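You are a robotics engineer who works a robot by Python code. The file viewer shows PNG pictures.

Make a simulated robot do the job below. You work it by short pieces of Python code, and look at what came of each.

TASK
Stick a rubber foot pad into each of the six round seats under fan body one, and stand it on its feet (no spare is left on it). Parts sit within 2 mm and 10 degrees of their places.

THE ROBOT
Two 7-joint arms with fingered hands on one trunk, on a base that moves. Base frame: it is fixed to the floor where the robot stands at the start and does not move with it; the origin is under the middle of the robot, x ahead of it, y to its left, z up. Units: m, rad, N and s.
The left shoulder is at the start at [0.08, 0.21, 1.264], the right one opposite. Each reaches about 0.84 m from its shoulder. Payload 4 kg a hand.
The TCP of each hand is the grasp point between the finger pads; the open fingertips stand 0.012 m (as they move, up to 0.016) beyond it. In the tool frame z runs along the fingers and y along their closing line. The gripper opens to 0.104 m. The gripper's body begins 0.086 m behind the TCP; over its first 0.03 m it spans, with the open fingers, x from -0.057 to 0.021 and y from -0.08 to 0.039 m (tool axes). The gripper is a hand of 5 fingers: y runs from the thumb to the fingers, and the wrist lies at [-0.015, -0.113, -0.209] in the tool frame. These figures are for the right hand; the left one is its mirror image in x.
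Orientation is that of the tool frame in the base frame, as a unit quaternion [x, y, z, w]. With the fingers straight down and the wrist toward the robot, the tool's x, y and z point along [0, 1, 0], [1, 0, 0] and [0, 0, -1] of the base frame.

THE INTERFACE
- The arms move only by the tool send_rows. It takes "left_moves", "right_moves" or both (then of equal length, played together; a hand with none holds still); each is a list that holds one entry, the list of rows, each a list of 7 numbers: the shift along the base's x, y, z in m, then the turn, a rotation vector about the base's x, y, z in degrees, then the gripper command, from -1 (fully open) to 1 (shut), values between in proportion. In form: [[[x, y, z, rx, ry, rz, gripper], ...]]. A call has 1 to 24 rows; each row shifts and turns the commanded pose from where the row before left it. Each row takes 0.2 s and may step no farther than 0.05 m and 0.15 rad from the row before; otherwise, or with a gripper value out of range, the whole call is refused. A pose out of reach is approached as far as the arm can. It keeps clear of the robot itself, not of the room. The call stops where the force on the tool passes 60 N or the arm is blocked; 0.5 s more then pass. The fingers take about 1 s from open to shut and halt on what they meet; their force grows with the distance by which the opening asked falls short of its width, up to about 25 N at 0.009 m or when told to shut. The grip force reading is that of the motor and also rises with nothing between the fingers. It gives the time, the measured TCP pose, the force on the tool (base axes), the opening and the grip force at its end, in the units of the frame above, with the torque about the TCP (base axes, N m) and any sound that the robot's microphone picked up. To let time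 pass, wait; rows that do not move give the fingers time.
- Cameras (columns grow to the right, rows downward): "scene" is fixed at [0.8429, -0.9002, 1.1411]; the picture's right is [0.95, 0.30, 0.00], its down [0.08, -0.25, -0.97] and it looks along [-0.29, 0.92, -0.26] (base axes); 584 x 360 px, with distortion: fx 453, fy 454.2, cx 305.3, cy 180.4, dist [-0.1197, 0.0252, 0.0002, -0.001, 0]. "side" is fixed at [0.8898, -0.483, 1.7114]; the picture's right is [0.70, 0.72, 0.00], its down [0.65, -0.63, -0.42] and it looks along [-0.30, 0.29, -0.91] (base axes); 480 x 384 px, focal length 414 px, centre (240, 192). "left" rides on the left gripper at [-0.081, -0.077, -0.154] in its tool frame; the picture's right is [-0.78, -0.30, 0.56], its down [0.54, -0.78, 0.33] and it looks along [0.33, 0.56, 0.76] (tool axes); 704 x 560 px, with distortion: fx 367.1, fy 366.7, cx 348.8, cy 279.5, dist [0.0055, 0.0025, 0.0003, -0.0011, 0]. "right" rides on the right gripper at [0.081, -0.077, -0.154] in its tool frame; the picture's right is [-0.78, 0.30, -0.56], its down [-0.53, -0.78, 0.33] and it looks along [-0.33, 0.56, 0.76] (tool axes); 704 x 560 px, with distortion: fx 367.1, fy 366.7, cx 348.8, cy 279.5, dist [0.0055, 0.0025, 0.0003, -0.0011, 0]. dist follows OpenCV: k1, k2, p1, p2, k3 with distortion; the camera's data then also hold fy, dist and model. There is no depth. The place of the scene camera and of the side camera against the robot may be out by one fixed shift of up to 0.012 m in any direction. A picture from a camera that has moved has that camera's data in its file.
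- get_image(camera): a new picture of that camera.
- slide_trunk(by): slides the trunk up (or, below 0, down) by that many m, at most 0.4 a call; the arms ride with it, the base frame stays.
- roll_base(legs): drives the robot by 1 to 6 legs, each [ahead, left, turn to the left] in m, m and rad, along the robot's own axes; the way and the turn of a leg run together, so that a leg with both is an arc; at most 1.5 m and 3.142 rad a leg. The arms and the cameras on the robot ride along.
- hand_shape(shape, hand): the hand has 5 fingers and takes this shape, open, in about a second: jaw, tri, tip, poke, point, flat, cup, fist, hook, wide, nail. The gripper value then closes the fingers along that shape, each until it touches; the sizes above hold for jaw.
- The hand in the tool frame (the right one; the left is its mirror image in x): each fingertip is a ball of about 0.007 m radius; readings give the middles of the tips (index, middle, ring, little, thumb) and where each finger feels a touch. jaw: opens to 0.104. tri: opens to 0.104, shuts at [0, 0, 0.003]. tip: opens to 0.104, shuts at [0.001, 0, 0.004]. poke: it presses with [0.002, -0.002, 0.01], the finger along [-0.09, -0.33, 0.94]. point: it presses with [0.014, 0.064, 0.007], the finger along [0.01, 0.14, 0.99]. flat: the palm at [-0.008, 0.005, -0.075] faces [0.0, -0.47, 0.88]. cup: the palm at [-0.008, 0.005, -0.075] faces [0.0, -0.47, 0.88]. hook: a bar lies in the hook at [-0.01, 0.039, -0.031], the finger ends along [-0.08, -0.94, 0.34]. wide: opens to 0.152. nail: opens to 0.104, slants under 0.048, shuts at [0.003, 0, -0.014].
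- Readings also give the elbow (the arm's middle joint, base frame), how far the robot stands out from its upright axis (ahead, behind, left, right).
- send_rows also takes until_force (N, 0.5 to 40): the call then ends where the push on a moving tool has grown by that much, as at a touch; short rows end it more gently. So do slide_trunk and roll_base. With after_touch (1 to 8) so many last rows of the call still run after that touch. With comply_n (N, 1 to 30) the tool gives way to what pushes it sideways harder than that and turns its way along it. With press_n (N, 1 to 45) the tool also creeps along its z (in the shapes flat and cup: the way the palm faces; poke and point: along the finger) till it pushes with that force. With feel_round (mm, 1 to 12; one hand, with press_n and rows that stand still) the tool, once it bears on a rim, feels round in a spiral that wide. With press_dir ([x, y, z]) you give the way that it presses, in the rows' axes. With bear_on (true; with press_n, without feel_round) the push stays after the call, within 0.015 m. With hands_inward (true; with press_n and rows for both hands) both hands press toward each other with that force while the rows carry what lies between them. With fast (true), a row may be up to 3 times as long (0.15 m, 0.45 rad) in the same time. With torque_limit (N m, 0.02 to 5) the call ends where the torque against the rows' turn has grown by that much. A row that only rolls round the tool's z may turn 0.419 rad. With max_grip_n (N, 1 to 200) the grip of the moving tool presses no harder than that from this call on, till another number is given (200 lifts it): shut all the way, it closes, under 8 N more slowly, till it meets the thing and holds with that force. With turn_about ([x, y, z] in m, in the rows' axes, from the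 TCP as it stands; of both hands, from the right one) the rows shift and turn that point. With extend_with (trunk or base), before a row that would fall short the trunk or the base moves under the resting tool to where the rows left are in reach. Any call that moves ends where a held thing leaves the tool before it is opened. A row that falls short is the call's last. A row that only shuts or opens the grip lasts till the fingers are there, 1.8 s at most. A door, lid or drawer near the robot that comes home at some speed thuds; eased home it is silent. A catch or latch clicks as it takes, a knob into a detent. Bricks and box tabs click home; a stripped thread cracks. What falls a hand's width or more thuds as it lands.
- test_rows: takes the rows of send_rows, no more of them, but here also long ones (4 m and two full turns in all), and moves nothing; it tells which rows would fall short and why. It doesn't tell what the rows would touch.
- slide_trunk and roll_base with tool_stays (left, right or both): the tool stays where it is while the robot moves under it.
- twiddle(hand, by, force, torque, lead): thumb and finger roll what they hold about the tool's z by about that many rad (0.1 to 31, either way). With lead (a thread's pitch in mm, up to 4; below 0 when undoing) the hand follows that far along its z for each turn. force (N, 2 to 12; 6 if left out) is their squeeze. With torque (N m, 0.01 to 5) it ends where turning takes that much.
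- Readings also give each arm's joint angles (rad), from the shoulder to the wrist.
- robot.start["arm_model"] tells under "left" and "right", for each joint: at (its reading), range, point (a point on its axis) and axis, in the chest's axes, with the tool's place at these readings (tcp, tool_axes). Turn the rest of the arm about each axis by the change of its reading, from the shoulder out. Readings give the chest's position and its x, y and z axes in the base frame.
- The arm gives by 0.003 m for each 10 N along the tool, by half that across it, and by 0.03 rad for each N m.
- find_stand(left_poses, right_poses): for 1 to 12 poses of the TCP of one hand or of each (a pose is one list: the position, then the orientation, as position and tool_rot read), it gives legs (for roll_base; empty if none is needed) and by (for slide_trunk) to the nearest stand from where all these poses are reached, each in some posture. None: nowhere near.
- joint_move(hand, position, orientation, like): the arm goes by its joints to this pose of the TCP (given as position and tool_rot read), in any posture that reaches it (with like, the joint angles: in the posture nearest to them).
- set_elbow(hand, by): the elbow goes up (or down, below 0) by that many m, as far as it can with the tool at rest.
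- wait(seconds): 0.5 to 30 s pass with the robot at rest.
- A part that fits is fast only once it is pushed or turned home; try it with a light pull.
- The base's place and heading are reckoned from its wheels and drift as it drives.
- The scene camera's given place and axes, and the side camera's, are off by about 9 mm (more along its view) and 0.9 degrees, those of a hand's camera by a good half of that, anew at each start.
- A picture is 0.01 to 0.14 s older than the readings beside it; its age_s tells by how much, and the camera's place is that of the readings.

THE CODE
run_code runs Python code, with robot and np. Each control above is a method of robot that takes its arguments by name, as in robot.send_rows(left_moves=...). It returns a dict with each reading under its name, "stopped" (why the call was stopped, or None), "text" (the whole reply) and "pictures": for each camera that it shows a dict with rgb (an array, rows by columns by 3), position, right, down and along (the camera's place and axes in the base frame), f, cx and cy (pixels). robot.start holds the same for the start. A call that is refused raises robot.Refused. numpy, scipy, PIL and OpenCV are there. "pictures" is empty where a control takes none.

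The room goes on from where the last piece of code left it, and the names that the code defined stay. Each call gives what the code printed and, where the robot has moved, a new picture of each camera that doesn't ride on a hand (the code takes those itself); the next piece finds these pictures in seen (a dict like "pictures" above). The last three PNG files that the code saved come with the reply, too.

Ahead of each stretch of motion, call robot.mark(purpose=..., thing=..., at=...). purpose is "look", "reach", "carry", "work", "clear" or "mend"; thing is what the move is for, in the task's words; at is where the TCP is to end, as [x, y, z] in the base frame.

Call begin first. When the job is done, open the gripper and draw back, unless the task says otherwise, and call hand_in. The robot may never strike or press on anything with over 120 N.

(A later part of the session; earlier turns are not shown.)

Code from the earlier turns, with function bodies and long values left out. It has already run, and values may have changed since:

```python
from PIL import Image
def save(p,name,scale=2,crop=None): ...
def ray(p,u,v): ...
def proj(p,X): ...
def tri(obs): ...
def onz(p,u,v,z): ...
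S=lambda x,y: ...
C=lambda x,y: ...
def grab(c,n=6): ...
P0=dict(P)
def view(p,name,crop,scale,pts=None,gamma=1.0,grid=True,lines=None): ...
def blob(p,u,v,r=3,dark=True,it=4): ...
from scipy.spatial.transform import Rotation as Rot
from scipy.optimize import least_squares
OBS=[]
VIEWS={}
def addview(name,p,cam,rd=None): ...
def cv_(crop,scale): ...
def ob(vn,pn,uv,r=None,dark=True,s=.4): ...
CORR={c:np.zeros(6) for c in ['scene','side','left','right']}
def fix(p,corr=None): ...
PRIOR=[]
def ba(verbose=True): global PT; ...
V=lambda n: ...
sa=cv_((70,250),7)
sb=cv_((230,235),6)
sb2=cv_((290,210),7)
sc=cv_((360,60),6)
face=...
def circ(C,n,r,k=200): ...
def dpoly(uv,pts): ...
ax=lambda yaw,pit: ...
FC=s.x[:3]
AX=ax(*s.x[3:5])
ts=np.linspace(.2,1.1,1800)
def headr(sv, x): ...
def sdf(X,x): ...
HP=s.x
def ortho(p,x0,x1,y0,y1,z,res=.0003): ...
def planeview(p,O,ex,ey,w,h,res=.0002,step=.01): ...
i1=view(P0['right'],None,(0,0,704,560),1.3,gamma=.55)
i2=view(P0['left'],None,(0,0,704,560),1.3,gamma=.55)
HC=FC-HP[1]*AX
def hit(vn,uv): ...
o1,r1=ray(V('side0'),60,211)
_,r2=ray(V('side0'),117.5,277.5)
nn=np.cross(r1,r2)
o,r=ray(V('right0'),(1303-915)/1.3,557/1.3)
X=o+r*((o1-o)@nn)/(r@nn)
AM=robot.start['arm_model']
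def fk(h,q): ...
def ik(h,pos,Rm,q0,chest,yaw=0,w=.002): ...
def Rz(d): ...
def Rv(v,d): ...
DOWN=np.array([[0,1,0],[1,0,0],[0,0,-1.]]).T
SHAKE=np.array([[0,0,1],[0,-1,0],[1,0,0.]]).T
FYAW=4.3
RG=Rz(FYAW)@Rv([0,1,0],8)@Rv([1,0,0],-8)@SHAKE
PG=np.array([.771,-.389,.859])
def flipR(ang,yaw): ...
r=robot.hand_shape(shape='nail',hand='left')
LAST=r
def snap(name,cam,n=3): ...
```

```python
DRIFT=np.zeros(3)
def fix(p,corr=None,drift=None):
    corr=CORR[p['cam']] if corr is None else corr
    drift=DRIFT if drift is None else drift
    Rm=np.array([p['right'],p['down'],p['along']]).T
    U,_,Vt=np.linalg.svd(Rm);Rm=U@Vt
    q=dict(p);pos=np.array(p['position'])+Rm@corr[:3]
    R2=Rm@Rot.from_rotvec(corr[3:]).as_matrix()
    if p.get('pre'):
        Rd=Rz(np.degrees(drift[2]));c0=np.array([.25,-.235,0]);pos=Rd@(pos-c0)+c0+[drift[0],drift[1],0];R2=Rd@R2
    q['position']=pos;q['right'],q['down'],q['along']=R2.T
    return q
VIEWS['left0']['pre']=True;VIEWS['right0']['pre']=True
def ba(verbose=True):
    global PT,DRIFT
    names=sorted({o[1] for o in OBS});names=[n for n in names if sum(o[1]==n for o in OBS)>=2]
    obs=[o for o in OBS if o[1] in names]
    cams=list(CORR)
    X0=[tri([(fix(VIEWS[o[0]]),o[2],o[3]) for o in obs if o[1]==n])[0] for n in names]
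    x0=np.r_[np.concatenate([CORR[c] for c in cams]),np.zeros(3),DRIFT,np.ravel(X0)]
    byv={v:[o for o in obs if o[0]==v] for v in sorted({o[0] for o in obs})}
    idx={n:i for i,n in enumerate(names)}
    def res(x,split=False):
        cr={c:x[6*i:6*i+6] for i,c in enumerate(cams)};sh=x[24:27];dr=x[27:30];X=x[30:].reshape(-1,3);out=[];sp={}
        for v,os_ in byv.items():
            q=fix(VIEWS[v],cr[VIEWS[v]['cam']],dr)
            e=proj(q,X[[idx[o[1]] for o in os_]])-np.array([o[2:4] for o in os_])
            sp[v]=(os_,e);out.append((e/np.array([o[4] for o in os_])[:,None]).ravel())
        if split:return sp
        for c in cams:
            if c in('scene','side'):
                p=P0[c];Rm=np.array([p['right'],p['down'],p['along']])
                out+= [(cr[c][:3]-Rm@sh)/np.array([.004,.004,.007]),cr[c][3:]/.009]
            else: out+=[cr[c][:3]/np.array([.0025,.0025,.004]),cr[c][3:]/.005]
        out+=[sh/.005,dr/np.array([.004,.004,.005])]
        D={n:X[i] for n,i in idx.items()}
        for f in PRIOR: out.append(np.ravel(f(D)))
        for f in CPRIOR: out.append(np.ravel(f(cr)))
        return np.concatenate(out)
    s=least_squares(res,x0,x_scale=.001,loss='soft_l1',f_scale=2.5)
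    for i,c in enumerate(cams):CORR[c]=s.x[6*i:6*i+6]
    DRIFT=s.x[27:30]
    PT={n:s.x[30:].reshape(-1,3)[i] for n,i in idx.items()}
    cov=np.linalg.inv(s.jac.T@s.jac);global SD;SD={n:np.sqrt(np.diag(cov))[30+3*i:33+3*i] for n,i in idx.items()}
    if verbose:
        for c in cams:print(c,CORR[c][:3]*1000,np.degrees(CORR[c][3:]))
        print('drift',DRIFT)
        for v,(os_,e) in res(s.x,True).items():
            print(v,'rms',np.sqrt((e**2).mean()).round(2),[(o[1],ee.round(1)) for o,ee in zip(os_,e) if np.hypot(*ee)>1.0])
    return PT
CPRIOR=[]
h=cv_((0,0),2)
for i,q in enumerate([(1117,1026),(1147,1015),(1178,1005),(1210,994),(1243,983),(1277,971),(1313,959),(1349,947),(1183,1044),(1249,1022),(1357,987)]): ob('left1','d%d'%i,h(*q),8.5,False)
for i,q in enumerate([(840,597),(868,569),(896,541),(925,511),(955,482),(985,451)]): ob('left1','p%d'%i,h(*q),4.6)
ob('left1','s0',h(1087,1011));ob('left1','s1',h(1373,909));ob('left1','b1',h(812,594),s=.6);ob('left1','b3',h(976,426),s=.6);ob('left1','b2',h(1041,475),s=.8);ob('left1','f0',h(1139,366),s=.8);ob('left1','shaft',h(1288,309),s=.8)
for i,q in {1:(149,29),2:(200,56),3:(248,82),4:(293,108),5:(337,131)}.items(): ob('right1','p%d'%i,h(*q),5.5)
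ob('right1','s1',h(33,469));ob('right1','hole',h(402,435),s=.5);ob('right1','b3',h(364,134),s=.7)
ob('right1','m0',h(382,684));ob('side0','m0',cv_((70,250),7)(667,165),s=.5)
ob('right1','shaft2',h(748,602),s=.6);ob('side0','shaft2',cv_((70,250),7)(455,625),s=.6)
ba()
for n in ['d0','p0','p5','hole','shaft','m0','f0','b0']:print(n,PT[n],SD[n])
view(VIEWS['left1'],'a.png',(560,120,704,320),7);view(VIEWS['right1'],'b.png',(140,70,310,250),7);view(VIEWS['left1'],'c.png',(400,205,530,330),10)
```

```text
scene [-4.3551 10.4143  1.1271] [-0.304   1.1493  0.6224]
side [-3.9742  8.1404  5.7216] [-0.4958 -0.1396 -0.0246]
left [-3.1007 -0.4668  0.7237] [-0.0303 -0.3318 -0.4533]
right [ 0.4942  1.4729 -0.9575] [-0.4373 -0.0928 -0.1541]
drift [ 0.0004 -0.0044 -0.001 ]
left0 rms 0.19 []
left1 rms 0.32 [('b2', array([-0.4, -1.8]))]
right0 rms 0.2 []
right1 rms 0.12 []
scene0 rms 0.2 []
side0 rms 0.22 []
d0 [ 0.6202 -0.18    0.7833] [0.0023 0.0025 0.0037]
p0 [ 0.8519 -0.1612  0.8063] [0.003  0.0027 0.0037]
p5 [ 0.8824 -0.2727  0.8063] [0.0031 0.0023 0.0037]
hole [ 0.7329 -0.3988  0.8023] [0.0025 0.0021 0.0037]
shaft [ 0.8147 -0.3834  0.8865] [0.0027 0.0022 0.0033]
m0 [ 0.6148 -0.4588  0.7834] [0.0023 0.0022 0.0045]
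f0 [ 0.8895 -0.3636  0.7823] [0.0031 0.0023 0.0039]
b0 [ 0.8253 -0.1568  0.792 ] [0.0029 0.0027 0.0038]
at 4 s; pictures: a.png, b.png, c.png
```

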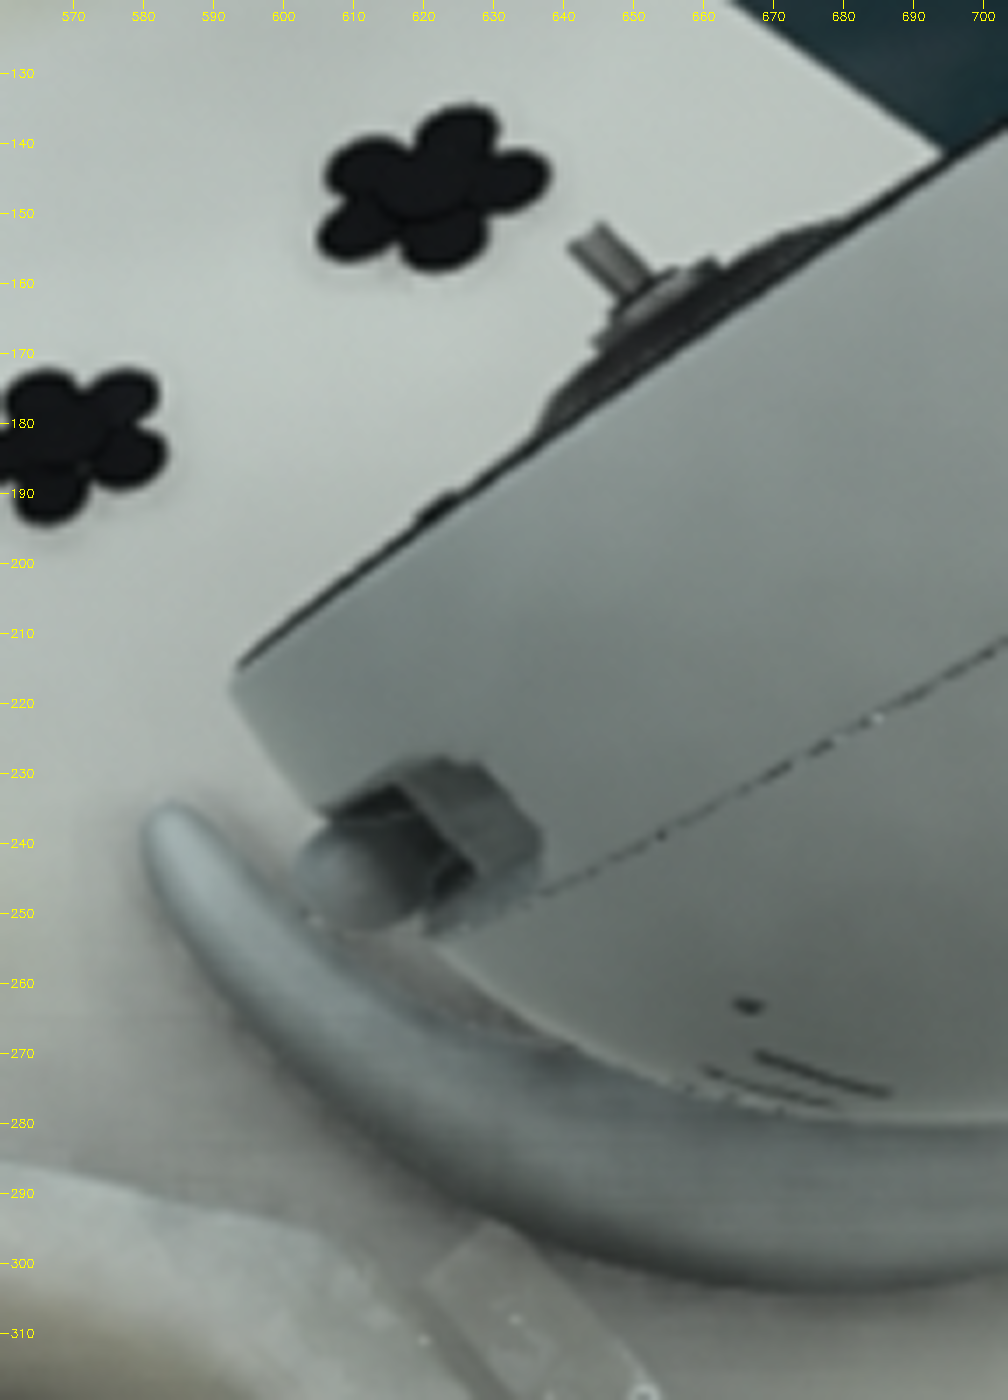

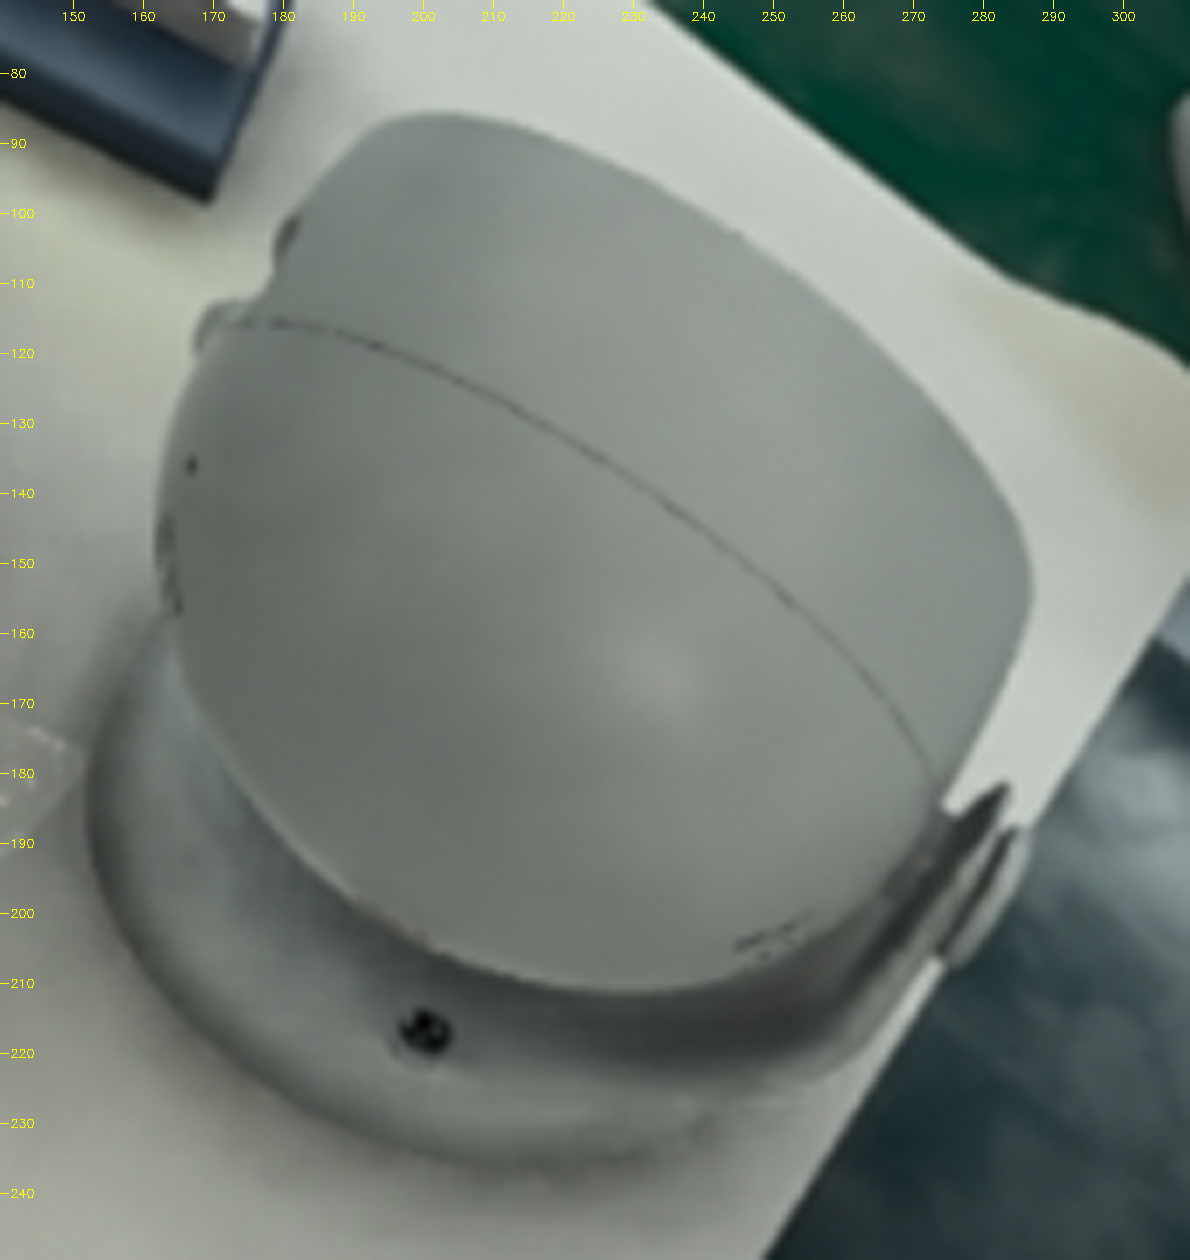

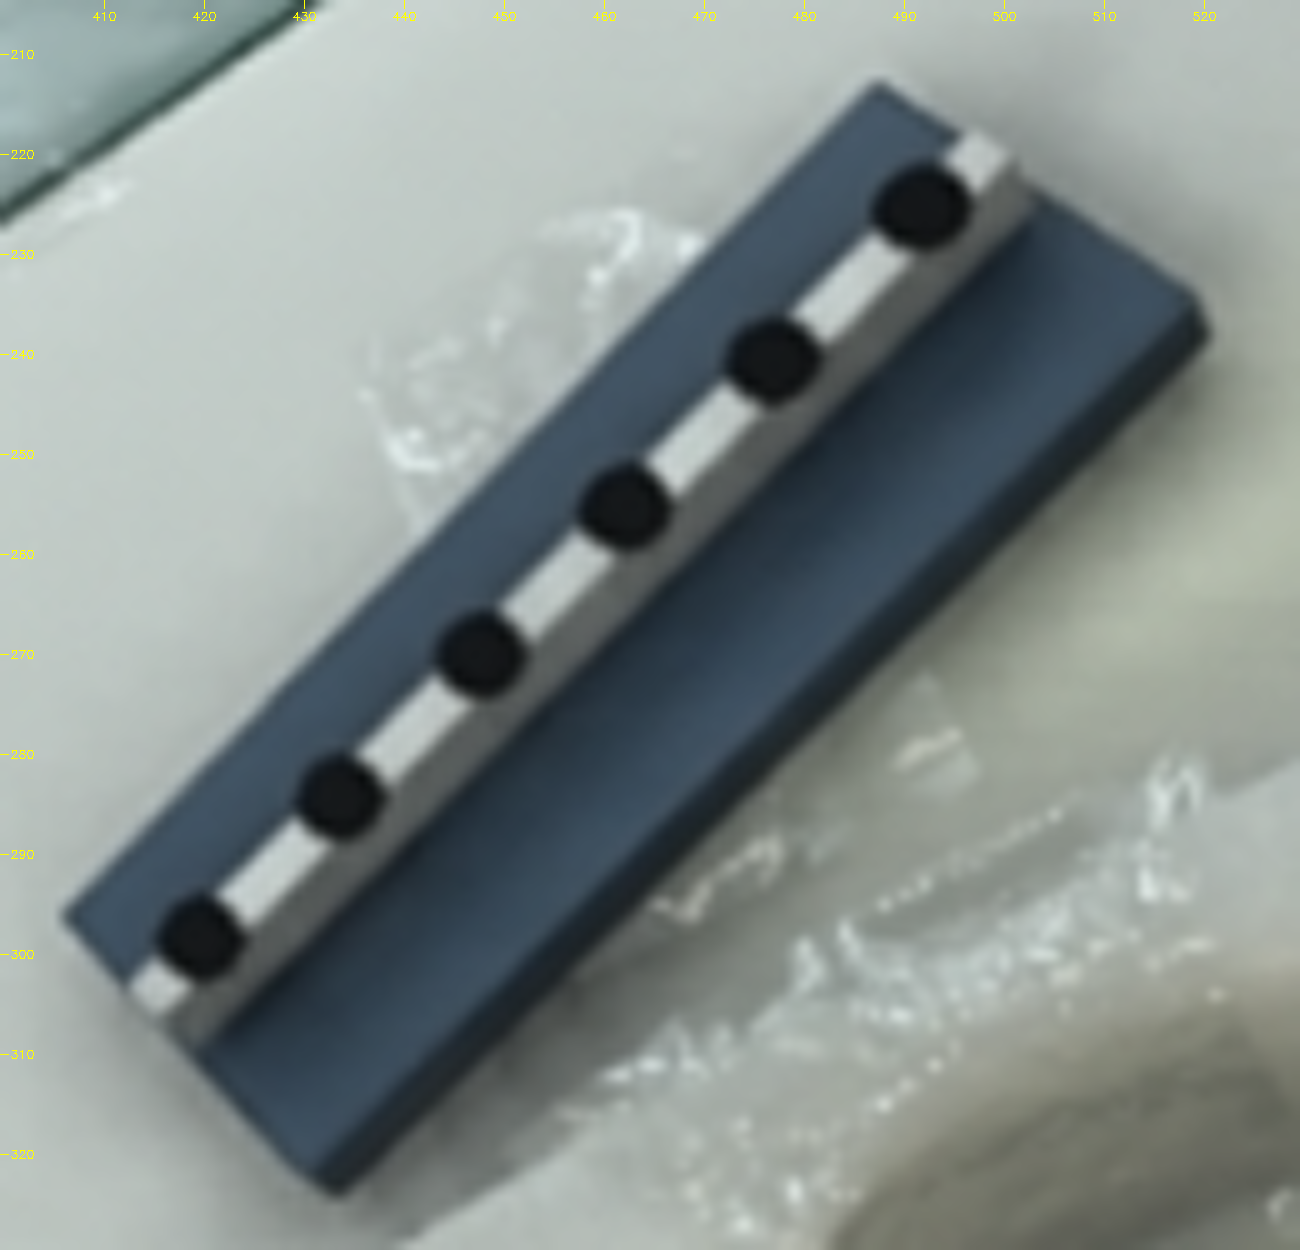

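```python
ra=cv_((140,70),7);la=cv_((560,120),7)
silpx={'side0':[sa(*q) for q in [(1160,103),(1080,122),(1020,172),(980,235),(967,300),(975,360),(1230,117),(1290,160)]],
'scene0':[sb2(*q) for q in [(600,116),(500,139),(410,175),(330,240),(272,325),(244,430),(255,540),(300,630),(350,690),(640,744),(720,720)]],
'right0':[sc(*q) for q in [(240,590),(258,510),(330,392),(390,352),(450,344),(540,358),(630,410),(683,470),(696,530),(680,600),(655,668),(440,808),(360,795),(290,740),(252,670),(520,790)]],
'right1':[ra(*q) for q in [(430,112),(370,135),(320,183),(190,375),(160,470),(157,560),(185,690),(260,815),(400,930),(600,993),(740,975),(850,920),(955,775),(1010,665),(1032,580),(1000,480),(880,345),(720,225),(560,138)]],
'left1':[la(*q) for q in [(228,690),(300,792),(450,965),(600,1050),(800,1112),(950,1122),(400,545),(900,185)]]}
def fitfan():
    global FC,AX,HP,HC
    s=least_squares(lambda x:np.concatenate([dpoly(proj(V(v),circ(x[:3],ax(x[3],x[4]),x[5])),face[v]) for v in face]),[.80,-.38,.88,0,.38,.05],x_scale=.01)
    FC=s.x[:3];AX=ax(*s.x[3:5]);print(s.x,np.degrees(s.x[3:5]))
    rays=[ray(V(v),*q) for v in silpx for q in silpx[v]]
    s=least_squares(lambda x:[sdf(o+np.outer(ts,r),x).min() for o,r in rays],[.055,.033,.055,.053],x_scale=.01);HP=s.x;print(HP,(s.fun*1000).round(1))
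    HC=FC-HP[1]*AX;print('HC',HC)
fitfan()
KN,e=tri([(V('left1'),*la(358,872)),(V('right0'),*sc(277,460)),(V('right1'),*ra(232,340))]);print('knob',KN,e,KN-HC)
CAP,e=tri([(V('right1'),*ra(992,898)),(V('scene0'),*sb(763,401))]);print('cap',CAP,e,CAP-HC)
print('armtop',tri([(V('right1'),*ra(1003,790)),(V('scene0'),*sb(772,303)),(V('right0'),*sc(645,702))]))
print('toes',tri([(V('side0'),*sa(1208,603)),(V('scene0'),*sb(1090,732))]),tri([(V('side0'),*sa(1403,375)),(V('scene0'),*sb(1088,490)),(V('left1'),*la(168,815))]))
yw=np.radians(4.3);fx=np.array([np.cos(yw),np.sin(yw),0]);fy=np.array([-np.sin(yw),np.cos(yw),0])
Image.fromarray(np.hstack([planeview(V('right1'),CAP,fy,[0,0,1],.05,.09),planeview(V('right0'),CAP,fy,[0,0,1],.05,.09),planeview(V('scene0'),CAP,fx,[0,0,1],.06,.09)])).save('a.png')
```

```text
[ 0.7994 -0.384   0.8806  0.0758  0.3903  0.0506] [ 4.3426 22.3637]
[0.0549 0.0322 0.0557 0.0532] [ 1.4  1.1 -0.3  0.1  0.2 -0.1  1.1 -0.6 -0.1  0.2 -0.5 -1.3 -1.1 -0.6
 -0.2 -0.1  0.6 -0.7 -0.8 -1.  -0.7 -1.6 -0.3  0.3  1.1  1.   1.5  1.3
  2.2  2.8  0.2  0.4 -1.  -1.5  0.2 -0.5 -1.1 -0.4 -0.2  0.2  0.2  0.4
  0.2 -0.2  0.6  0.8  1.1 -0.3 -0.2 -0.8  0.1 -0.  -0.3 -0.1 -1.3 -1.1
 -0.3 -0.6  0.1  0.   0.   0.8]
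HC [ 0.7697 -0.3863  0.8684]
knob [ 0.7751 -0.331   0.8606] [0.0012, 0.0006, 0.0006] [ 0.0054  0.0552 -0.0078]
cap [ 0.7676 -0.4547  0.8666] [0.0, 0.0] [-0.002  -0.0684 -0.0018]
armtop (array([ 0.7689, -0.4466,  0.8843]), [0.0013, 0.0019, 0.0007])
toes (array([ 0.8317, -0.4277,  0.785 ]), [0.0006, 0.0006]) (array([ 0.8255, -0.3376,  0.7853]), [0.0001, 0.0003, 0.0002])
at 4 s; pictures: a.png
```

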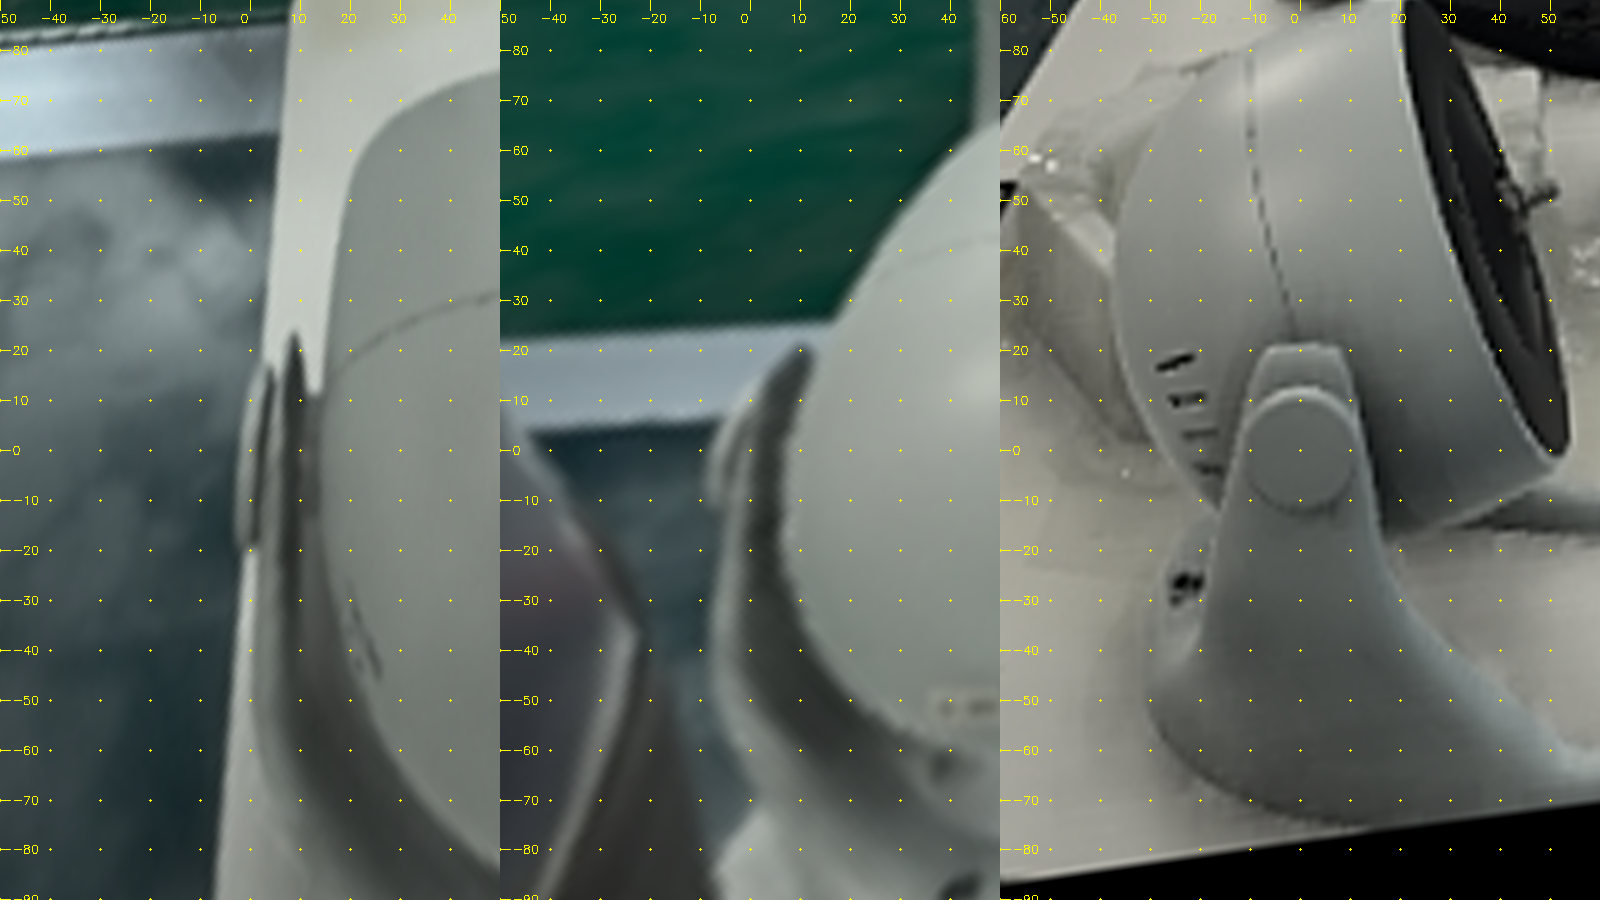

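```python
from scipy.interpolate import CubicSpline, PchipInterpolator
from scipy.spatial.transform import RotationSpline
def pose(h,r=None):
    r=r or LAST;return np.array(r[h+'_position']),Rot.from_quat(r[h+'_tool_rot']).as_matrix()
def bez(ps,t):
    ps=[np.array(p,float) for p in ps]
    while len(ps)>1: ps=[a_*(1-t)+b_*t for a_,b_ in zip(ps[:-1],ps[1:])]
    return ps[0]
def slerp(Ra,Rb,t): return Rot.from_rotvec(Rot.from_matrix(Rb@Ra.T).as_rotvec()*t).as_matrix()@Ra
ease=lambda t:t*t*(3-2*t)
soft=lambda t:.5*t+.5*ease(t)
def torows(p0,R0,path,grip):
    rows=[];p,R=p0,R0
    for i,(q,Q) in enumerate(path):
        g=grip[i] if hasattr(grip,'__len__') else grip
        rows.append([*map(float,np.array(q)-p),*map(float,np.degrees(Rot.from_matrix(Q@R.T).as_rotvec())),float(g)]);p,R=np.array(q),Q
    a_=np.array(rows);assert np.linalg.norm(a_[:,:3],axis=1).max()<.05 and np.linalg.norm(a_[:,3:6],axis=1).max()<8.59,(np.linalg.norm(a_[:,:3],axis=1).max(),np.linalg.norm(a_[:,3:6],axis=1).max())
    return rows
def handsph(h,tips):
    S_=[];m=1 if h=='right' else -1
    kn=[(.008,.028,-.082),(-.012,.03,-.082),(-.03,.026,-.082),(-.047,.018,-.086),(.003,-.035,-.09)]
    for k,t in zip(kn,tips):
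        k=np.array(k)*[m,1,1]
        for u in np.linspace(0,1,6):S_.append((*(k+(np.array(t)-k)*u),.007+.005*(1-u)))
    for x in (.006,-.017,-.041):
        for y,z in((.012,-.088),(-.012,-.10),(-.035,-.115)):S_.append((m*x,y,z,.017))
    for u in np.linspace(0,1,5):S_.append((-.015*m,-.055-.058*u,-.13-.079*u,.04+.008*u))
    S_.append((.081*m,-.077,-.154,.024));S_.append((.05*m,-.077,-.157,.012))
    return np.array(S_)
ZT=.782
def world(X,fan=True):
    d={}
    d['bench']=np.where(X[:,0]>.55,X[:,2]-ZT,np.hypot(.55-X[:,0],np.maximum(X[:,2]-ZT,0)))
    cyl=lambda cx,cy,r,z:np.hypot(np.maximum(np.hypot(X[:,0]-cx,X[:,1]-cy)-r,0),np.maximum(X[:,2]-z,0))
    d['nest']=cyl(.728,-.234,.083,.821);d['fan2']=cyl(.70,-.65,.075,.93);d['sheet']=cyl(.58,-.23,.075,ZT+.002)
    if fan:d['head']=sdf(X,HP)
    return d
def clear(h,path,tips,fan=True):
    S_=handsph(h,tips);out={}
    for i,(p,R) in enumerate(path):
        for k,v in world(S_[:,:3]@R.T+p,fan).items():
            v=v-S_[:,3]
            if k not in out or v.min()<out[k][0]:out[k]=(round(float(v.min()),4),i,int(v.argmin()))
    return out
RG=Rz(FYAW)@Rv([0,1,0],4)@Rv([1,0,0],6)@SHAKE
PG=HC-.007*fy+[0,0,-.0007]+.004*RG[:,2];print(PG)
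p0,R0=pose('right');PRE=PG-.045*RG[:,2]
N=18
path=[(bez([p0,p0+[-.01,.05,-.07],PG-.15*RG[:,2]+[0,0,.012],PRE],soft(t)),slerp(R0,RG,min(1,soft(t)*1.12))) for t in np.arange(1,N+1)/N]
print(clear('right',path,LAST['right_fingertips']));print(clear('right',[(PG,RG)],LAST['right_fingertips']))
rows=torows(p0,R0,path,-1)
print(robot.test_rows(right_moves=[rows])['text'])
```

```text
[ 0.7742 -0.393   0.8674]
{'bench': (0.0307, 17, 23), 'nest': (0.0522, 17, 29), 'fan2': (0.0608, 7, 23), 'sheet': (0.051, 17, 42), 'head': (0.0321, 17, 29)}
{'bench': (0.0275, 0, 23), 'nest': (0.0357, 0, 39), 'fan2': (0.1033, 0, 23), 'sheet': (0.046, 0, 42), 'head': (0.0058, 0, 27)}
Traceback (most recent call last):
  File "code13", line 52, in <module>
    rows=torows(p0,R0,path,-1)
  File "code13", line 18, in torows
    a_=np.array(rows);assert np.linalg.norm(a_[:,:3],axis=1).max()<.05 and np.linalg.norm(a_[:,3:6],axis=1).max()<8.59,(np.linalg.norm(a_[:,:3],axis=1).max(),np.linalg.norm(a_[:,3:6],axis=1).max())
                             ^^^^^^^^^^^^^^^^^^^^^^^^^^^^^^^^^^^^^^^^^^^^^^^^^^^^^^^^^^^^^^^^^^^^^^^^^^^^^^^^^^^^^^^^^
AssertionError: (np.float64(0.017288740775584215), np.float64(9.185293735054222))
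at 4 s; pictures: none, as the robot has not moved
```

```python
N=20
path=[(bez([p0,p0+[-.01,.05,-.07],PG-.15*RG[:,2]+[0,0,.012],PRE],soft(t)),slerp(R0,RG,min(1,soft(t)*1.1))) for t in np.arange(1,N+1)/N]
rows=torows(p0,R0,path,-1)
print(robot.test_rows(right_moves=[rows])['text'])
# flipped pose
def flipR(ang,yaw): return Rz(yaw)@Rv([1,0,0],ang)@Rz(-FYAW)@RG
hc_tool=RG.T@(HC-PG)
for yaw in (-25,-10,4):
    RF=flipR(-180,yaw);PF=np.array([.66,-.41,ZT+.0615])-RF@hc_tool
    print(yaw,PF,clear('right',[(PF,RF)],LAST['right_fingertips'],False),'cam',PF+RF@[.081,-.077,-.154],'wrist',PF+RF@[-.015,-.113,-.209])
    ext=[]
    for pa,Ra,pb,Rb in [(p0,R0,PG,RG),(PG,RG,PG+[-.04,0,.08],flipR(-90,(yaw+FYAW)/2)),(PG+[-.04,0,.08],flipR(-90,(yaw+FYAW)/2),PF,RF)]:
        ext.append([*(pb-pa),*np.degrees(Rot.from_matrix(Rb@Ra.T).as_rotvec()),-1])
    print(robot.test_rows(right_moves=[[list(map(float,e)) for e in ext]])['text'])
```

```text
every row is in reach
right fingertips at the last pose, as now bent (base frame): [[0.722, -0.479, 0.869], [0.721, -0.478, 0.852], [0.716, -0.478, 0.835], [0.694, -0.471, 0.819], [0.709, -0.314, 0.88]]
-25 [ 0.6666 -0.4053  0.8445] {'bench': (0.0218, 0, 44), 'nest': (0.023, 0, 5), 'fan2': (0.1116, 0, 29), 'sheet': (0.0535, 0, 0)} cam [ 0.5042 -0.4048  0.7453] wrist [ 0.4293 -0.4204  0.833 ]
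right hand would fall short: row 3 (row 3: joint 1, 7 at its end (1 is at the shoulder); short by 0.104 m and 1.309 rad; another posture of the arm reaches the last pose; with extend_with the robot looks for a place from which the rows are in reach)
right fingertips at the last pose, as now bent (base frame): [[0.689, -0.324, 0.846], [0.688, -0.325, 0.863], [0.683, -0.323, 0.88], [0.66, -0.321, 0.896], [0.619, -0.474, 0.835]]
-10 [ 0.6651 -0.4038  0.8445] {'bench': (0.0179, 0, 44), 'nest': (0.0276, 0, 5), 'fan2': (0.0968, 0, 29), 'sheet': (0.0618, 0, 1)} cam [ 0.5081 -0.4453  0.7453] wrist [ 0.4398 -0.4798  0.833 ]
right hand would fall short: row 3 (row 3: joint 1, 7 at its end (1 is at the shoulder); short by 0.089 m and 1.117 rad; another posture of the arm reaches the last pose; with extend_with the robot looks for a place from which the rows are in reach)
right fingertips at the last pose, as now bent (base frame): [[0.666, -0.32, 0.846], [0.665, -0.321, 0.863], [0.66, -0.32, 0.88], [0.637, -0.324, 0.896], [0.637, -0.482, 0.835]]
4 [ 0.6635 -0.4027  0.8445] {'bench': (0.0048, 0, 44), 'nest': (0.0392, 0, 5), 'fan2': (0.0879, 0, 29), 'sheet': (0.0641, 0, 4)} cam [ 0.5212 -0.481   0.7453] wrist [ 0.4632 -0.531   0.833 ]
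right hand would fall short: row 3 (row 3: joint 1, 7 at its end (1 is at the shoulder); short by 0.077 m and 0.96 rad; another posture of the arm reaches the last pose; with extend_with the robot looks for a place from which the rows are in reach)
right fingertips at the last pose, as now bent (base frame): [[0.644, -0.321, 0.846], [0.644, -0.322, 0.863], [0.639, -0.323, 0.88], [0.617, -0.333, 0.896], [0.655, -0.486, 0.835]]
at 4 s; pictures: scene, side
```

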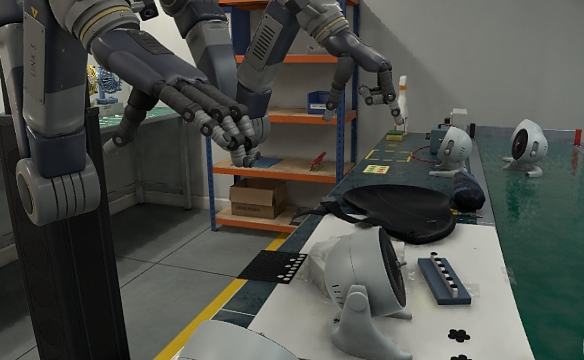

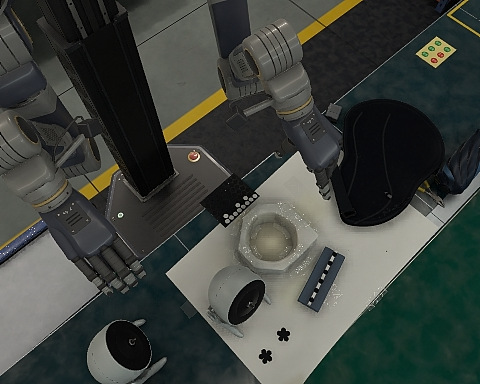

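```python
def longrows(p,R,path,g=-1):
    out=[]
    for q,Q in path:
        out.append([*map(float,np.array(q)-p),*map(float,np.degrees(Rot.from_matrix(Q@R.T).as_rotvec())),g]);p,R=np.array(q),Q
    return out
for yaw in (-25,-15):
    RF=flipR(180,yaw);HF=np.array([.66,-.41,ZT+.0615])
    fl=[]
    for t in np.linspace(0,1,9)[1:]:
        R=flipR(180*t,FYAW+(yaw-FYAW)*t);hc=HC+(HF-HC)*t+[0,0,.07*np.sin(np.pi*t)**.6 if t<1 else 0];fl.append((hc-R@hc_tool,R))
    pp=path[1::2]+[(PG,RG)]+fl
    print(yaw,robot.test_rows(right_moves=[longrows(p0,R0,pp)])['text'])
    ch=np.array(LAST['chest position']);q=np.array(LAST['right_joint angles'])
    for p,R in path+[(PG,RG)]+fl:
        q,e,pts=ik('right',p,R,q,ch,-.01)
        if yaw==-25:print(q.round(2),round(e,4),pts[3].round(3))
```

```text
-25 right hand would fall short: row 15, 16, 17, 18, 19 (row 15: the arm would meet the robot's body; short by 0.006 m and 0.192 rad; another posture of the arm reaches the last pose; with extend_with the robot looks for a place from which the rows are in reach)
right fingertips at the last pose, as now bent (base frame): [[0.689, -0.324, 0.846], [0.688, -0.325, 0.863], [0.683, -0.323, 0.88], [0.66, -0.321, 0.896], [0.619, -0.473, 0.835]]
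[ 0.12  0.05  0.36  2.48  0.3  -1.9  -0.24] 0.0 [ 0.326 -0.439  0.964]
[ 0.13 -0.07  0.36  2.49  0.35 -1.76 -0.17] 0.0 [ 0.292 -0.434  0.966]
[ 0.15 -0.21  0.34  2.5   0.39 -1.59 -0.1 ] 0.0 [ 0.251 -0.427  0.974]
[ 0.18 -0.36  0.29  2.5   0.42 -1.38 -0.03] 0.0 [ 0.21  -0.417  0.99 ]
[ 0.22 -0.5   0.22  2.48  0.44 -1.16  0.02] 0.0 [ 0.172 -0.405  1.011]
[ 0.27 -0.63  0.14  2.44  0.45 -0.94  0.07] 0.0 [ 0.144 -0.39   1.033]
[ 0.32 -0.73  0.06  2.39  0.47 -0.72  0.09] 0.0 [ 0.126 -0.376  1.054]
[ 0.36 -0.8  -0.02  2.32  0.5  -0.52  0.12] 0.0 [ 0.115 -0.365  1.068]
[ 0.38 -0.83 -0.09  2.24  0.54 -0.33  0.14] 0.0 [ 0.111 -0.358  1.076]
[ 0.4  -0.84 -0.16  2.14  0.58 -0.16  0.17] 0.0 [ 0.111 -0.356  1.078]
[ 0.41 -0.82 -0.23  2.04  0.63  0.01  0.21] 0.0 [ 0.115 -0.356  1.073]
[ 0.43 -0.78 -0.31  1.94  0.66  0.17  0.26] 0.0 [ 0.123 -0.357  1.064]
[ 0.46 -0.73 -0.39  1.83  0.7   0.32  0.32] 0.0 [ 0.135 -0.356  1.053]
[ 0.51 -0.67 -0.48  1.73  0.73  0.45  0.38] 0.0 [ 0.15  -0.354  1.041]
[ 0.58 -0.61 -0.58  1.63  0.77  0.57  0.44] 0.0 [ 0.167 -0.352  1.029]
[ 0.66 -0.56 -0.7   1.53  0.81  0.68  0.5 ] 0.0 [ 0.186 -0.35   1.017]
[ 0.75 -0.5  -0.82  1.43  0.86  0.78  0.55] 0.0 [ 0.206 -0.349  1.008]
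[ 0.82 -0.46 -0.91  1.38  0.88  0.81  0.56] 0.0 [ 0.22  -0.349  1.001]
[ 0.88 -0.44 -0.97  1.35  0.9   0.82  0.55] 0.0 [ 0.23  -0.35   0.997]
[ 0.93 -0.41 -1.03  1.32  0.92  0.82  0.54] 0.0 [ 0.239 -0.352  0.994]
[ 1.3  -0.38 -1.34  1.2   0.89  0.79  0.53] 0.0 [ 0.281 -0.34   0.987]
[ 1.28 -0.64 -1.13  1.51  1.13  0.49  0.37] 0.0 [ 0.26  -0.272  1.029]
[ 1.22 -0.68 -1.1   1.71  1.86  0.48 -0.02] 0.0001 [ 0.246 -0.268  1.037]
[ 1.08 -0.6  -1.04  1.86  2.42  0.62 -0.1 ] 0.0 [ 0.231 -0.296  1.023]
[ 0.8  -0.49 -0.82  1.95  2.83  0.67  0.08] 0.0001 [ 0.213 -0.346  1.006]
[-0.6  -0.4   0.2   1.96  2.83  0.57  1.04] 0.0006 [ 0.214 -0.518  0.996]
[-0.51 -0.5   0.17  1.88  2.83  0.18  1.38] 0.0 [ 0.185 -0.52   1.011]
[-0.22 -0.52  0.03  1.7   2.83 -0.29  1.6 ] 0.0 [ 0.165 -0.481  1.014]
[ 0.12 -0.45 -0.14  1.35  2.83 -0.8   1.8 ] 0.0 [ 0.181 -0.43   1.003]
-15 right hand would fall short: row 15, 16, 17, 18, 19 (row 15: the arm would meet the robot's body; short by 0.011 m and 0.332 rad; another posture of the arm reaches the last pose; with extend_with the robot looks for a place from which the rows are in reach)
right fingertips at the last pose, as now bent (base frame): [[0.674, -0.32, 0.846], [0.673, -0.321, 0.863], [0.668, -0.321, 0.88], [0.645, -0.322, 0.896], [0.631, -0.48, 0.835]]
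at 4 s; pictures: scene, side
```

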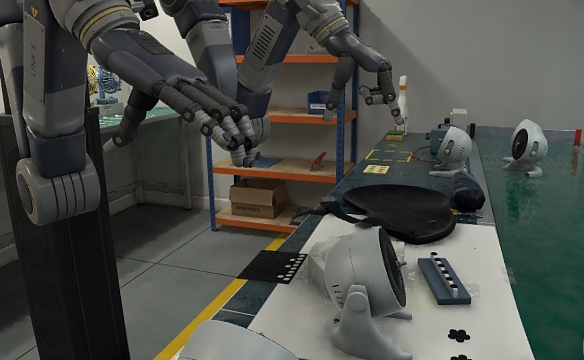

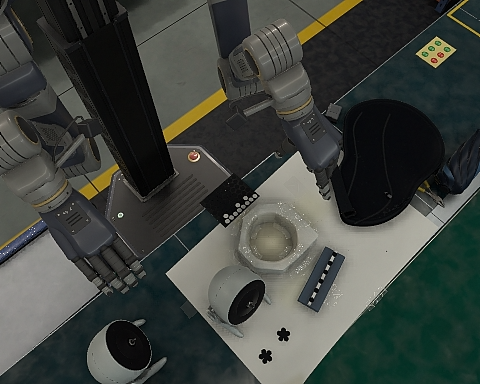

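```python
for yaw in (-25,-15):
    RF=flipR(-180,yaw);HF=np.array([.66,-.41,ZT+.0615])
    fl=[]
    for t in np.linspace(0,1,9)[1:]:
        R=flipR(-180*t,FYAW+(yaw-FYAW)*t);hc=HC+(HF-HC)*t+[0,0,.07*np.sin(np.pi*t)**.6 if t<1 else 0];fl.append((hc-R@hc_tool,R))
    pp=path[1::2]+[(PG,RG)]+fl
    print(yaw,robot.test_rows(right_moves=[longrows(p0,R0,pp)])['text'])
    ch=np.array(LAST['chest position']);q=np.array(LAST['right_joint angles'])
    for i,(p,R) in enumerate(path+[(PG,RG)]+fl):
        q,e,pts=ik('right',p,R,q,ch,-.01)
        if yaw==-25 and i>19:print(q.round(2),round(e,4),pts[3].round(3))
```

```text
-25 right hand would fall short: row 16, 17, 18, 19 (row 16: joint 1, 7 at its end (1 is at the shoulder); short by 0.005 m and 0.14 rad; another posture of the arm reaches the last pose; with extend_with the robot looks for a place from which the rows are in reach)
right fingertips at the last pose, as now bent (base frame): [[0.689, -0.324, 0.846], [0.688, -0.325, 0.863], [0.683, -0.323, 0.88], [0.66, -0.321, 0.895], [0.619, -0.473, 0.835]]
[ 1.3  -0.38 -1.34  1.2   0.89  0.79  0.53] 0.0 [ 0.281 -0.34   0.987]
[ 1.26 -0.36 -1.34  1.18  0.71  1.02  0.35] 0.0 [ 0.277 -0.346  0.986]
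[ 1.22 -0.31 -1.33  1.11  0.54  1.21  0.16] 0.0 [ 0.278 -0.361  0.981]
[ 1.12 -0.27 -1.2   1.07  0.35  1.31 -0.05] 0.0 [ 0.274 -0.374  0.978]
[ 0.99 -0.29 -0.95  1.09  0.07  1.34 -0.23] 0.0 [ 0.263 -0.374  0.98 ]
[ 0.88 -0.34 -0.7   1.15 -0.23  1.31 -0.4 ] 0.0 [ 0.247 -0.366  0.986]
[ 0.8  -0.4  -0.5   1.24 -0.51  1.23 -0.58] 0.0 [ 0.23  -0.356  0.995]
[ 0.76 -0.48 -0.37  1.33 -0.74  1.12 -0.77] 0.0 [ 0.213 -0.345  1.006]
[ 0.76 -0.53 -0.32  1.35 -0.91  0.98 -1.02] 0.0 [ 0.205 -0.334  1.014]
-15 right hand would fall short: row 17, 18, 19 (row 17: joint 1, 7 at its end (1 is at the shoulder); short by 0.018 m and 0.367 rad; another posture of the arm reaches the last pose; with extend_with the robot looks for a place from which the rows are in reach)
right fingertips at the last pose, as now bent (base frame): [[0.674, -0.321, 0.846], [0.673, -0.321, 0.863], [0.668, -0.321, 0.88], [0.645, -0.323, 0.896], [0.631, -0.48, 0.835]]
at 4 s; pictures: scene, side
```

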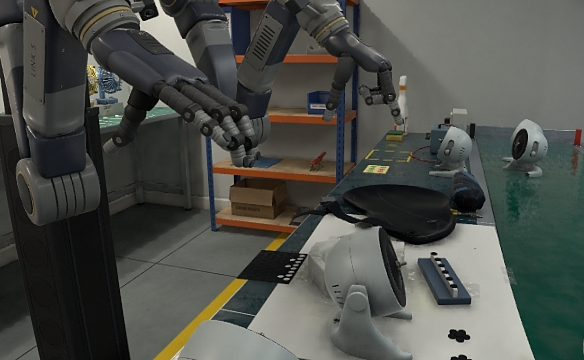

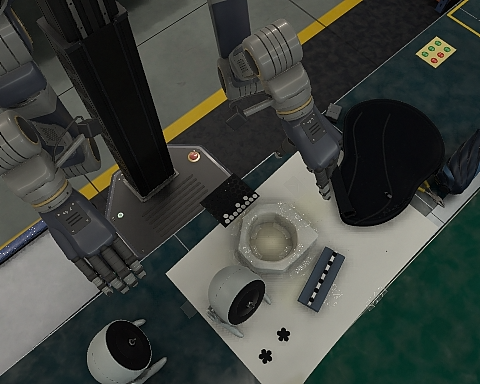

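```python
ch=np.array(LAST['chest position']);Rch=np.array(LAST['chest axes'])
print(Rch)
def fkw(h,q):
    p,R,pts,_=fk(h,q);return Rch@p+ch,Rch@R,pts@Rch.T+ch
q0=np.array(LAST['right_joint angles']);print(fkw('right',q0)[0],LAST['right_position'])
PRE=PG-.085*RG[:,2]+[0,0,.012]
for seed in ([.9,-.4,-.9,1.4,.8,.8,.5],[.3,-.4,-.4,1.4,.8,.8,.5],[0,-.3,-.3,1.4,1.2,.8,.3],[-.4,-.2,0,1.4,1.4,.8,0]):
    q1,e,pts=ik('right',PRE,RG,np.array(seed),ch,-.01)
    jp=[fkw('right',q0+(q1-q0)*t)[:2] for t in np.linspace(0,1,21)]
    print(q1.round(2),round(e,4),'elbow',pts[3],clear('right',jp,LAST['right_fingertips']))
    print('   ',np.array([p for p,R in jp])[::4].round(3).tolist())
```

```text
[[ 0.9999 -0.0101 -0.0018]
 [ 0.0101  0.9999  0.0005]
 [ 0.0018 -0.0005  1.    ]]
[ 0.5885 -0.4959  1.0228] [0.584, -0.5038, 1.0211]
[ 0.77 -0.55 -0.82  1.46  0.81  0.78  0.59] 0.0 elbow [ 0.199  -0.3392  1.015 ] {'bench': (0.0463, 20, 23), 'nest': (0.0687, 20, 29), 'fan2': (0.0818, 13, 19), 'sheet': (0.0693, 20, 40), 'head': (0.035, 14, 29)}
    [[0.588, -0.496, 1.023], [0.679, -0.47, 1.001], [0.738, -0.431, 0.978], [0.764, -0.405, 0.952], [0.75, -0.397, 0.921], [0.693, -0.391, 0.886]]
[ 0.51 -0.43 -0.78  1.46  1.09  0.92  0.46] 0.0 elbow [ 0.2036 -0.39    0.9967] {'bench': (0.0463, 20, 23), 'nest': (0.0687, 20, 29), 'fan2': (0.0948, 20, 5), 'sheet': (0.0693, 20, 40), 'head': (0.0272, 17, 15)}
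    [[0.588, -0.496, 1.023], [0.69, -0.446, 1.018], [0.753, -0.387, 1.016], [0.78, -0.361, 1.003], [0.765, -0.372, 0.957], [0.693, -0.391, 0.886]]
[ 0.02 -0.29 -0.56  1.46  1.38  1.13  0.37] 0.0 elbow [ 0.228  -0.4537  0.9812] {'bench': (0.0463, 20, 23), 'nest': (0.0687, 20, 29), 'fan2': (0.0948, 20, 5), 'sheet': (0.0694, 20, 40), 'head': (0.0147, 18, 16)}
    [[0.588, -0.496, 1.023], [0.702, -0.416, 1.039], [0.761, -0.336, 1.065], [0.786, -0.311, 1.063], [0.774, -0.34, 0.996], [0.693, -0.391, 0.886]]
[-0.44 -0.23 -0.26  1.46  1.53  1.26  0.36] 0.0 elbow [ 0.2513 -0.4878  0.9769] {'bench': (0.0463, 20, 23), 'nest': (0.0687, 20, 29), 'fan2': (0.0948, 20, 5), 'sheet': (0.0694, 20, 40), 'head': (0.0059, 18, 23)}
    [[0.588, -0.496, 1.023], [0.706, -0.399, 1.05], [0.76, -0.307, 1.09], [0.782, -0.284, 1.09], [0.774, -0.32, 1.009], [0.693, -0.391, 0.886]]
at 4 s; pictures: none, as the robot has not moved
```

```python
Rch=np.array(LAST['chest axes']).T
print(fkw('right',q0)[0],LAST['right_position'])
SL=handsph('left',LAST['left_fingertips']);pl,Rl=pose('left');SLw=SL[:,:3]@Rl.T+pl
SR=handsph('right',LAST['right_fingertips'])
for back,up,pit in [(.11,.03,8),(.12,.04,12),(.10,.035,15)]:
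  RP=Rz(FYAW)@Rv([0,1,0],pit)@Rv([1,0,0],6)@SHAKE
  PRE=PG-back*RG[:,2]+[0,0,up]
  for seed in ([.6,-.5,-.6,1.5,.8,.8,.5],[.3,-.4,-.4,1.4,.8,.8,.5],[.1,-.5,-.3,1.5,1.1,.8,.3]):
    q1,e,pts=ik('right',PRE,RP,np.array(seed),ch,-.01)
    jp=[fkw('right',q0+(q1-q0)*t)[:2] for t in np.linspace(0,1,21)]
    dl=min((np.linalg.norm((SR[:,:3]@R.T+p)[:,None]-SLw[None],axis=2)-SR[:,3][:,None]-SL[:,3][None]).min() for p,R in jp)
    cl=clear('right',jp,LAST['right_fingertips'])
    print(back,up,pit,q1.round(2),'elbow',pts[3].round(3),'head',cl['head'],'fan2',cl['fan2'][0],'left',round(dl,3),'xmax',max(p[0] for p,R in jp).round(3))
```

```text
[ 0.5823 -0.5023  1.0213] [0.584, -0.5038, 1.0211]
0.11 0.03 8 [ 0.67 -0.65 -0.74  1.63  0.9   0.73  0.42] elbow [ 0.169 -0.335  1.035] head (0.062, 17, 17) fan2 0.0735 left 0.122 xmax 0.739
0.11 0.03 8 [ 0.53 -0.58 -0.73  1.63  1.07  0.82  0.34] elbow [ 0.17  -0.367  1.022] head (0.0595, 17, 17) fan2 0.0841 left 0.106 xmax 0.749
0.11 0.03 8 [ 0.23 -0.46 -0.65  1.63  1.3   1.    0.25] elbow [ 0.183 -0.424  1.002] head (0.0546, 18, 17) fan2 0.0898 left 0.082 xmax 0.759
0.12 0.04 12 [ 0.71 -0.75 -0.73  1.73  0.92  0.65  0.3 ] elbow [ 0.158 -0.315  1.055] head (0.0737, 16, 17) fan2 0.0711 left 0.126 xmax 0.722
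0.12 0.04 12 [ 0.58 -0.67 -0.73  1.73  1.09  0.74  0.21] elbow [ 0.156 -0.347  1.039] head (0.0737, 17, 17) fan2 0.0806 left 0.111 xmax 0.733
0.12 0.04 12 [ 0.27 -0.53 -0.66  1.73  1.35  0.96  0.1 ] elbow [ 0.168 -0.413  1.013] head (0.072, 18, 17) fan2 0.0887 left 0.086 xmax 0.746
0.1 0.035 15 [ 0.85 -0.75 -0.8   1.71  0.95  0.58  0.19] elbow [ 0.178 -0.293  1.054] head (0.0698, 17, 11) fan2 0.0668 left 0.132 xmax 0.724
0.1 0.035 15 [ 0.7  -0.65 -0.81  1.71  1.16  0.7   0.07] elbow [ 0.174 -0.332  1.033] head (0.0693, 18, 17) fan2 0.0772 left 0.112 xmax 0.74
0.1 0.035 15 [ 0.27 -0.44 -0.7   1.71  1.49  0.99 -0.02] elbow [ 0.19  -0.419  0.999] head (0.0671, 19, 17) fan2 0.0874 left 0.079 xmax 0.757
at 4 s; pictures: none, as the robot has not moved
```

```python
RP=Rz(FYAW)@Rv([0,1,0],13)@Rv([1,0,0],6)@SHAKE
PRE=PG-.10*RG[:,2]+[0,0,.03]
q1,e,pts=ik('right',PRE,RP,np.array([.15,-.5,-.35,1.5,1.1,.8,.3]),ch,-.01);print(q1,pts[3])
robot.mark(purpose="reach",thing="fan body one",at=PG.tolist())
LAST=robot.joint_move(hand='right',position=PRE.tolist(),orientation=Rot.from_matrix(RP).as_quat().tolist(),like=q1.tolist());print(LAST['text'])
p0,R0=pose('right')
for yaw in (-25,-15):
    HF=np.array([.66,-.41,ZT+.0615]);fl=[]
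    for t in np.linspace(0,1,9)[1:]:
        R=flipR(-180*t,FYAW+(yaw-FYAW)*t);hc=HC+(HF-HC)*t+[0,0,.07*np.sin(np.pi*t)**.6 if t<1 else 0];fl.append((hc-R@hc_tool,R))
    print(yaw,robot.test_rows(right_moves=[longrows(p0,R0,[(PG,RG)]+fl+fl[-2::-1]+[(PG,RG)])])['text'] if 1 else '')
snap('right2','right');snap('scene2','scene');snap('side2','side')
view(VIEWS['right2'],'a.png',(0,0,704,560),2)
```

```text
[ 0.327  -0.4565 -0.7116  1.6733  1.401   0.9541  0.0703] [ 0.1869 -0.4103  1.0016]
clock: 8.8
left_position: [0.7285, -0.1759, 1.0336]
left_tool_rot: [0.711, 0.703, 0.0, -0.001]
left_wrist_force: [0.1, 0.2, -0.6]
left_ft_torque: [0.01, 0.02, -0.02]
left_opening: 0.1016
left_grip_force: 0.2
left_shape: nail
left_fingertips: [[-0.0004, 0.0566, 0.0031], [0.009, -0.0043, -0.047], [0.0245, -0.0085, -0.0559], [0.0373, -0.0091, -0.0621], [-0.0004, -0.0596, 0.0024]]
left_joint angles: [-0.353, 0.546, -0.099, 1.923, -0.225, -1.869, 0.319]
left_elbow: [0.4655, -0.0735, 0.9987]
right_position: [0.676, -0.4003, 0.9034]
right_tool_rot: [0.782, -0.014, 0.62, -0.056]
right_wrist_force: [-0.2, 0.5, 0.9]
right_ft_torque: [0.02, 0.03, -0.04]
right_opening: 0.1515
right_grip_force: 0.1
right_shape: wide
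right_fingertips: [[0.0059, 0.0818, -0.0138], [-0.0111, 0.0827, -0.0133], [-0.0276, 0.0843, -0.0164], [-0.0458, 0.0779, -0.0385], [-0.0002, -0.0837, -0.0145]]
right_joint angles: [0.354, -0.466, -0.726, 1.674, 1.384, 0.946, 0.077]
right_elbow: [0.1833, -0.4033, 1.0028]
trunk travel left (down, up): [-0.639, 0.201]
robot x, y, heading: [0.2521, -0.2347, -0.012]
stands out: [0.542, 0.27, 0.293, 0.293]
chest position: [0.2524, -0.2355, 1.2637]
chest axes: [[0.9999, -0.0101, -0.0015], [0.0101, 0.9999, 0.0001], [0.0015, -0.0001, 1.0]]
-25 every row is in reach
right fingertips at the last pose, as now bent (base frame): [[0.765, -0.476, 0.867], [0.765, -0.475, 0.85], [0.76, -0.475, 0.833], [0.737, -0.469, 0.818], [0.752, -0.311, 0.878]]
-15 every row is in reach
right fingertips at the last pose, as now bent (base frame): [[0.765, -0.476, 0.867], [0.765, -0.475, 0.85], [0.76, -0.475, 0.833], [0.737, -0.469, 0.818], [0.752, -0.311, 0.878]]
at 9 s; pictures: scene, side, a.png
```

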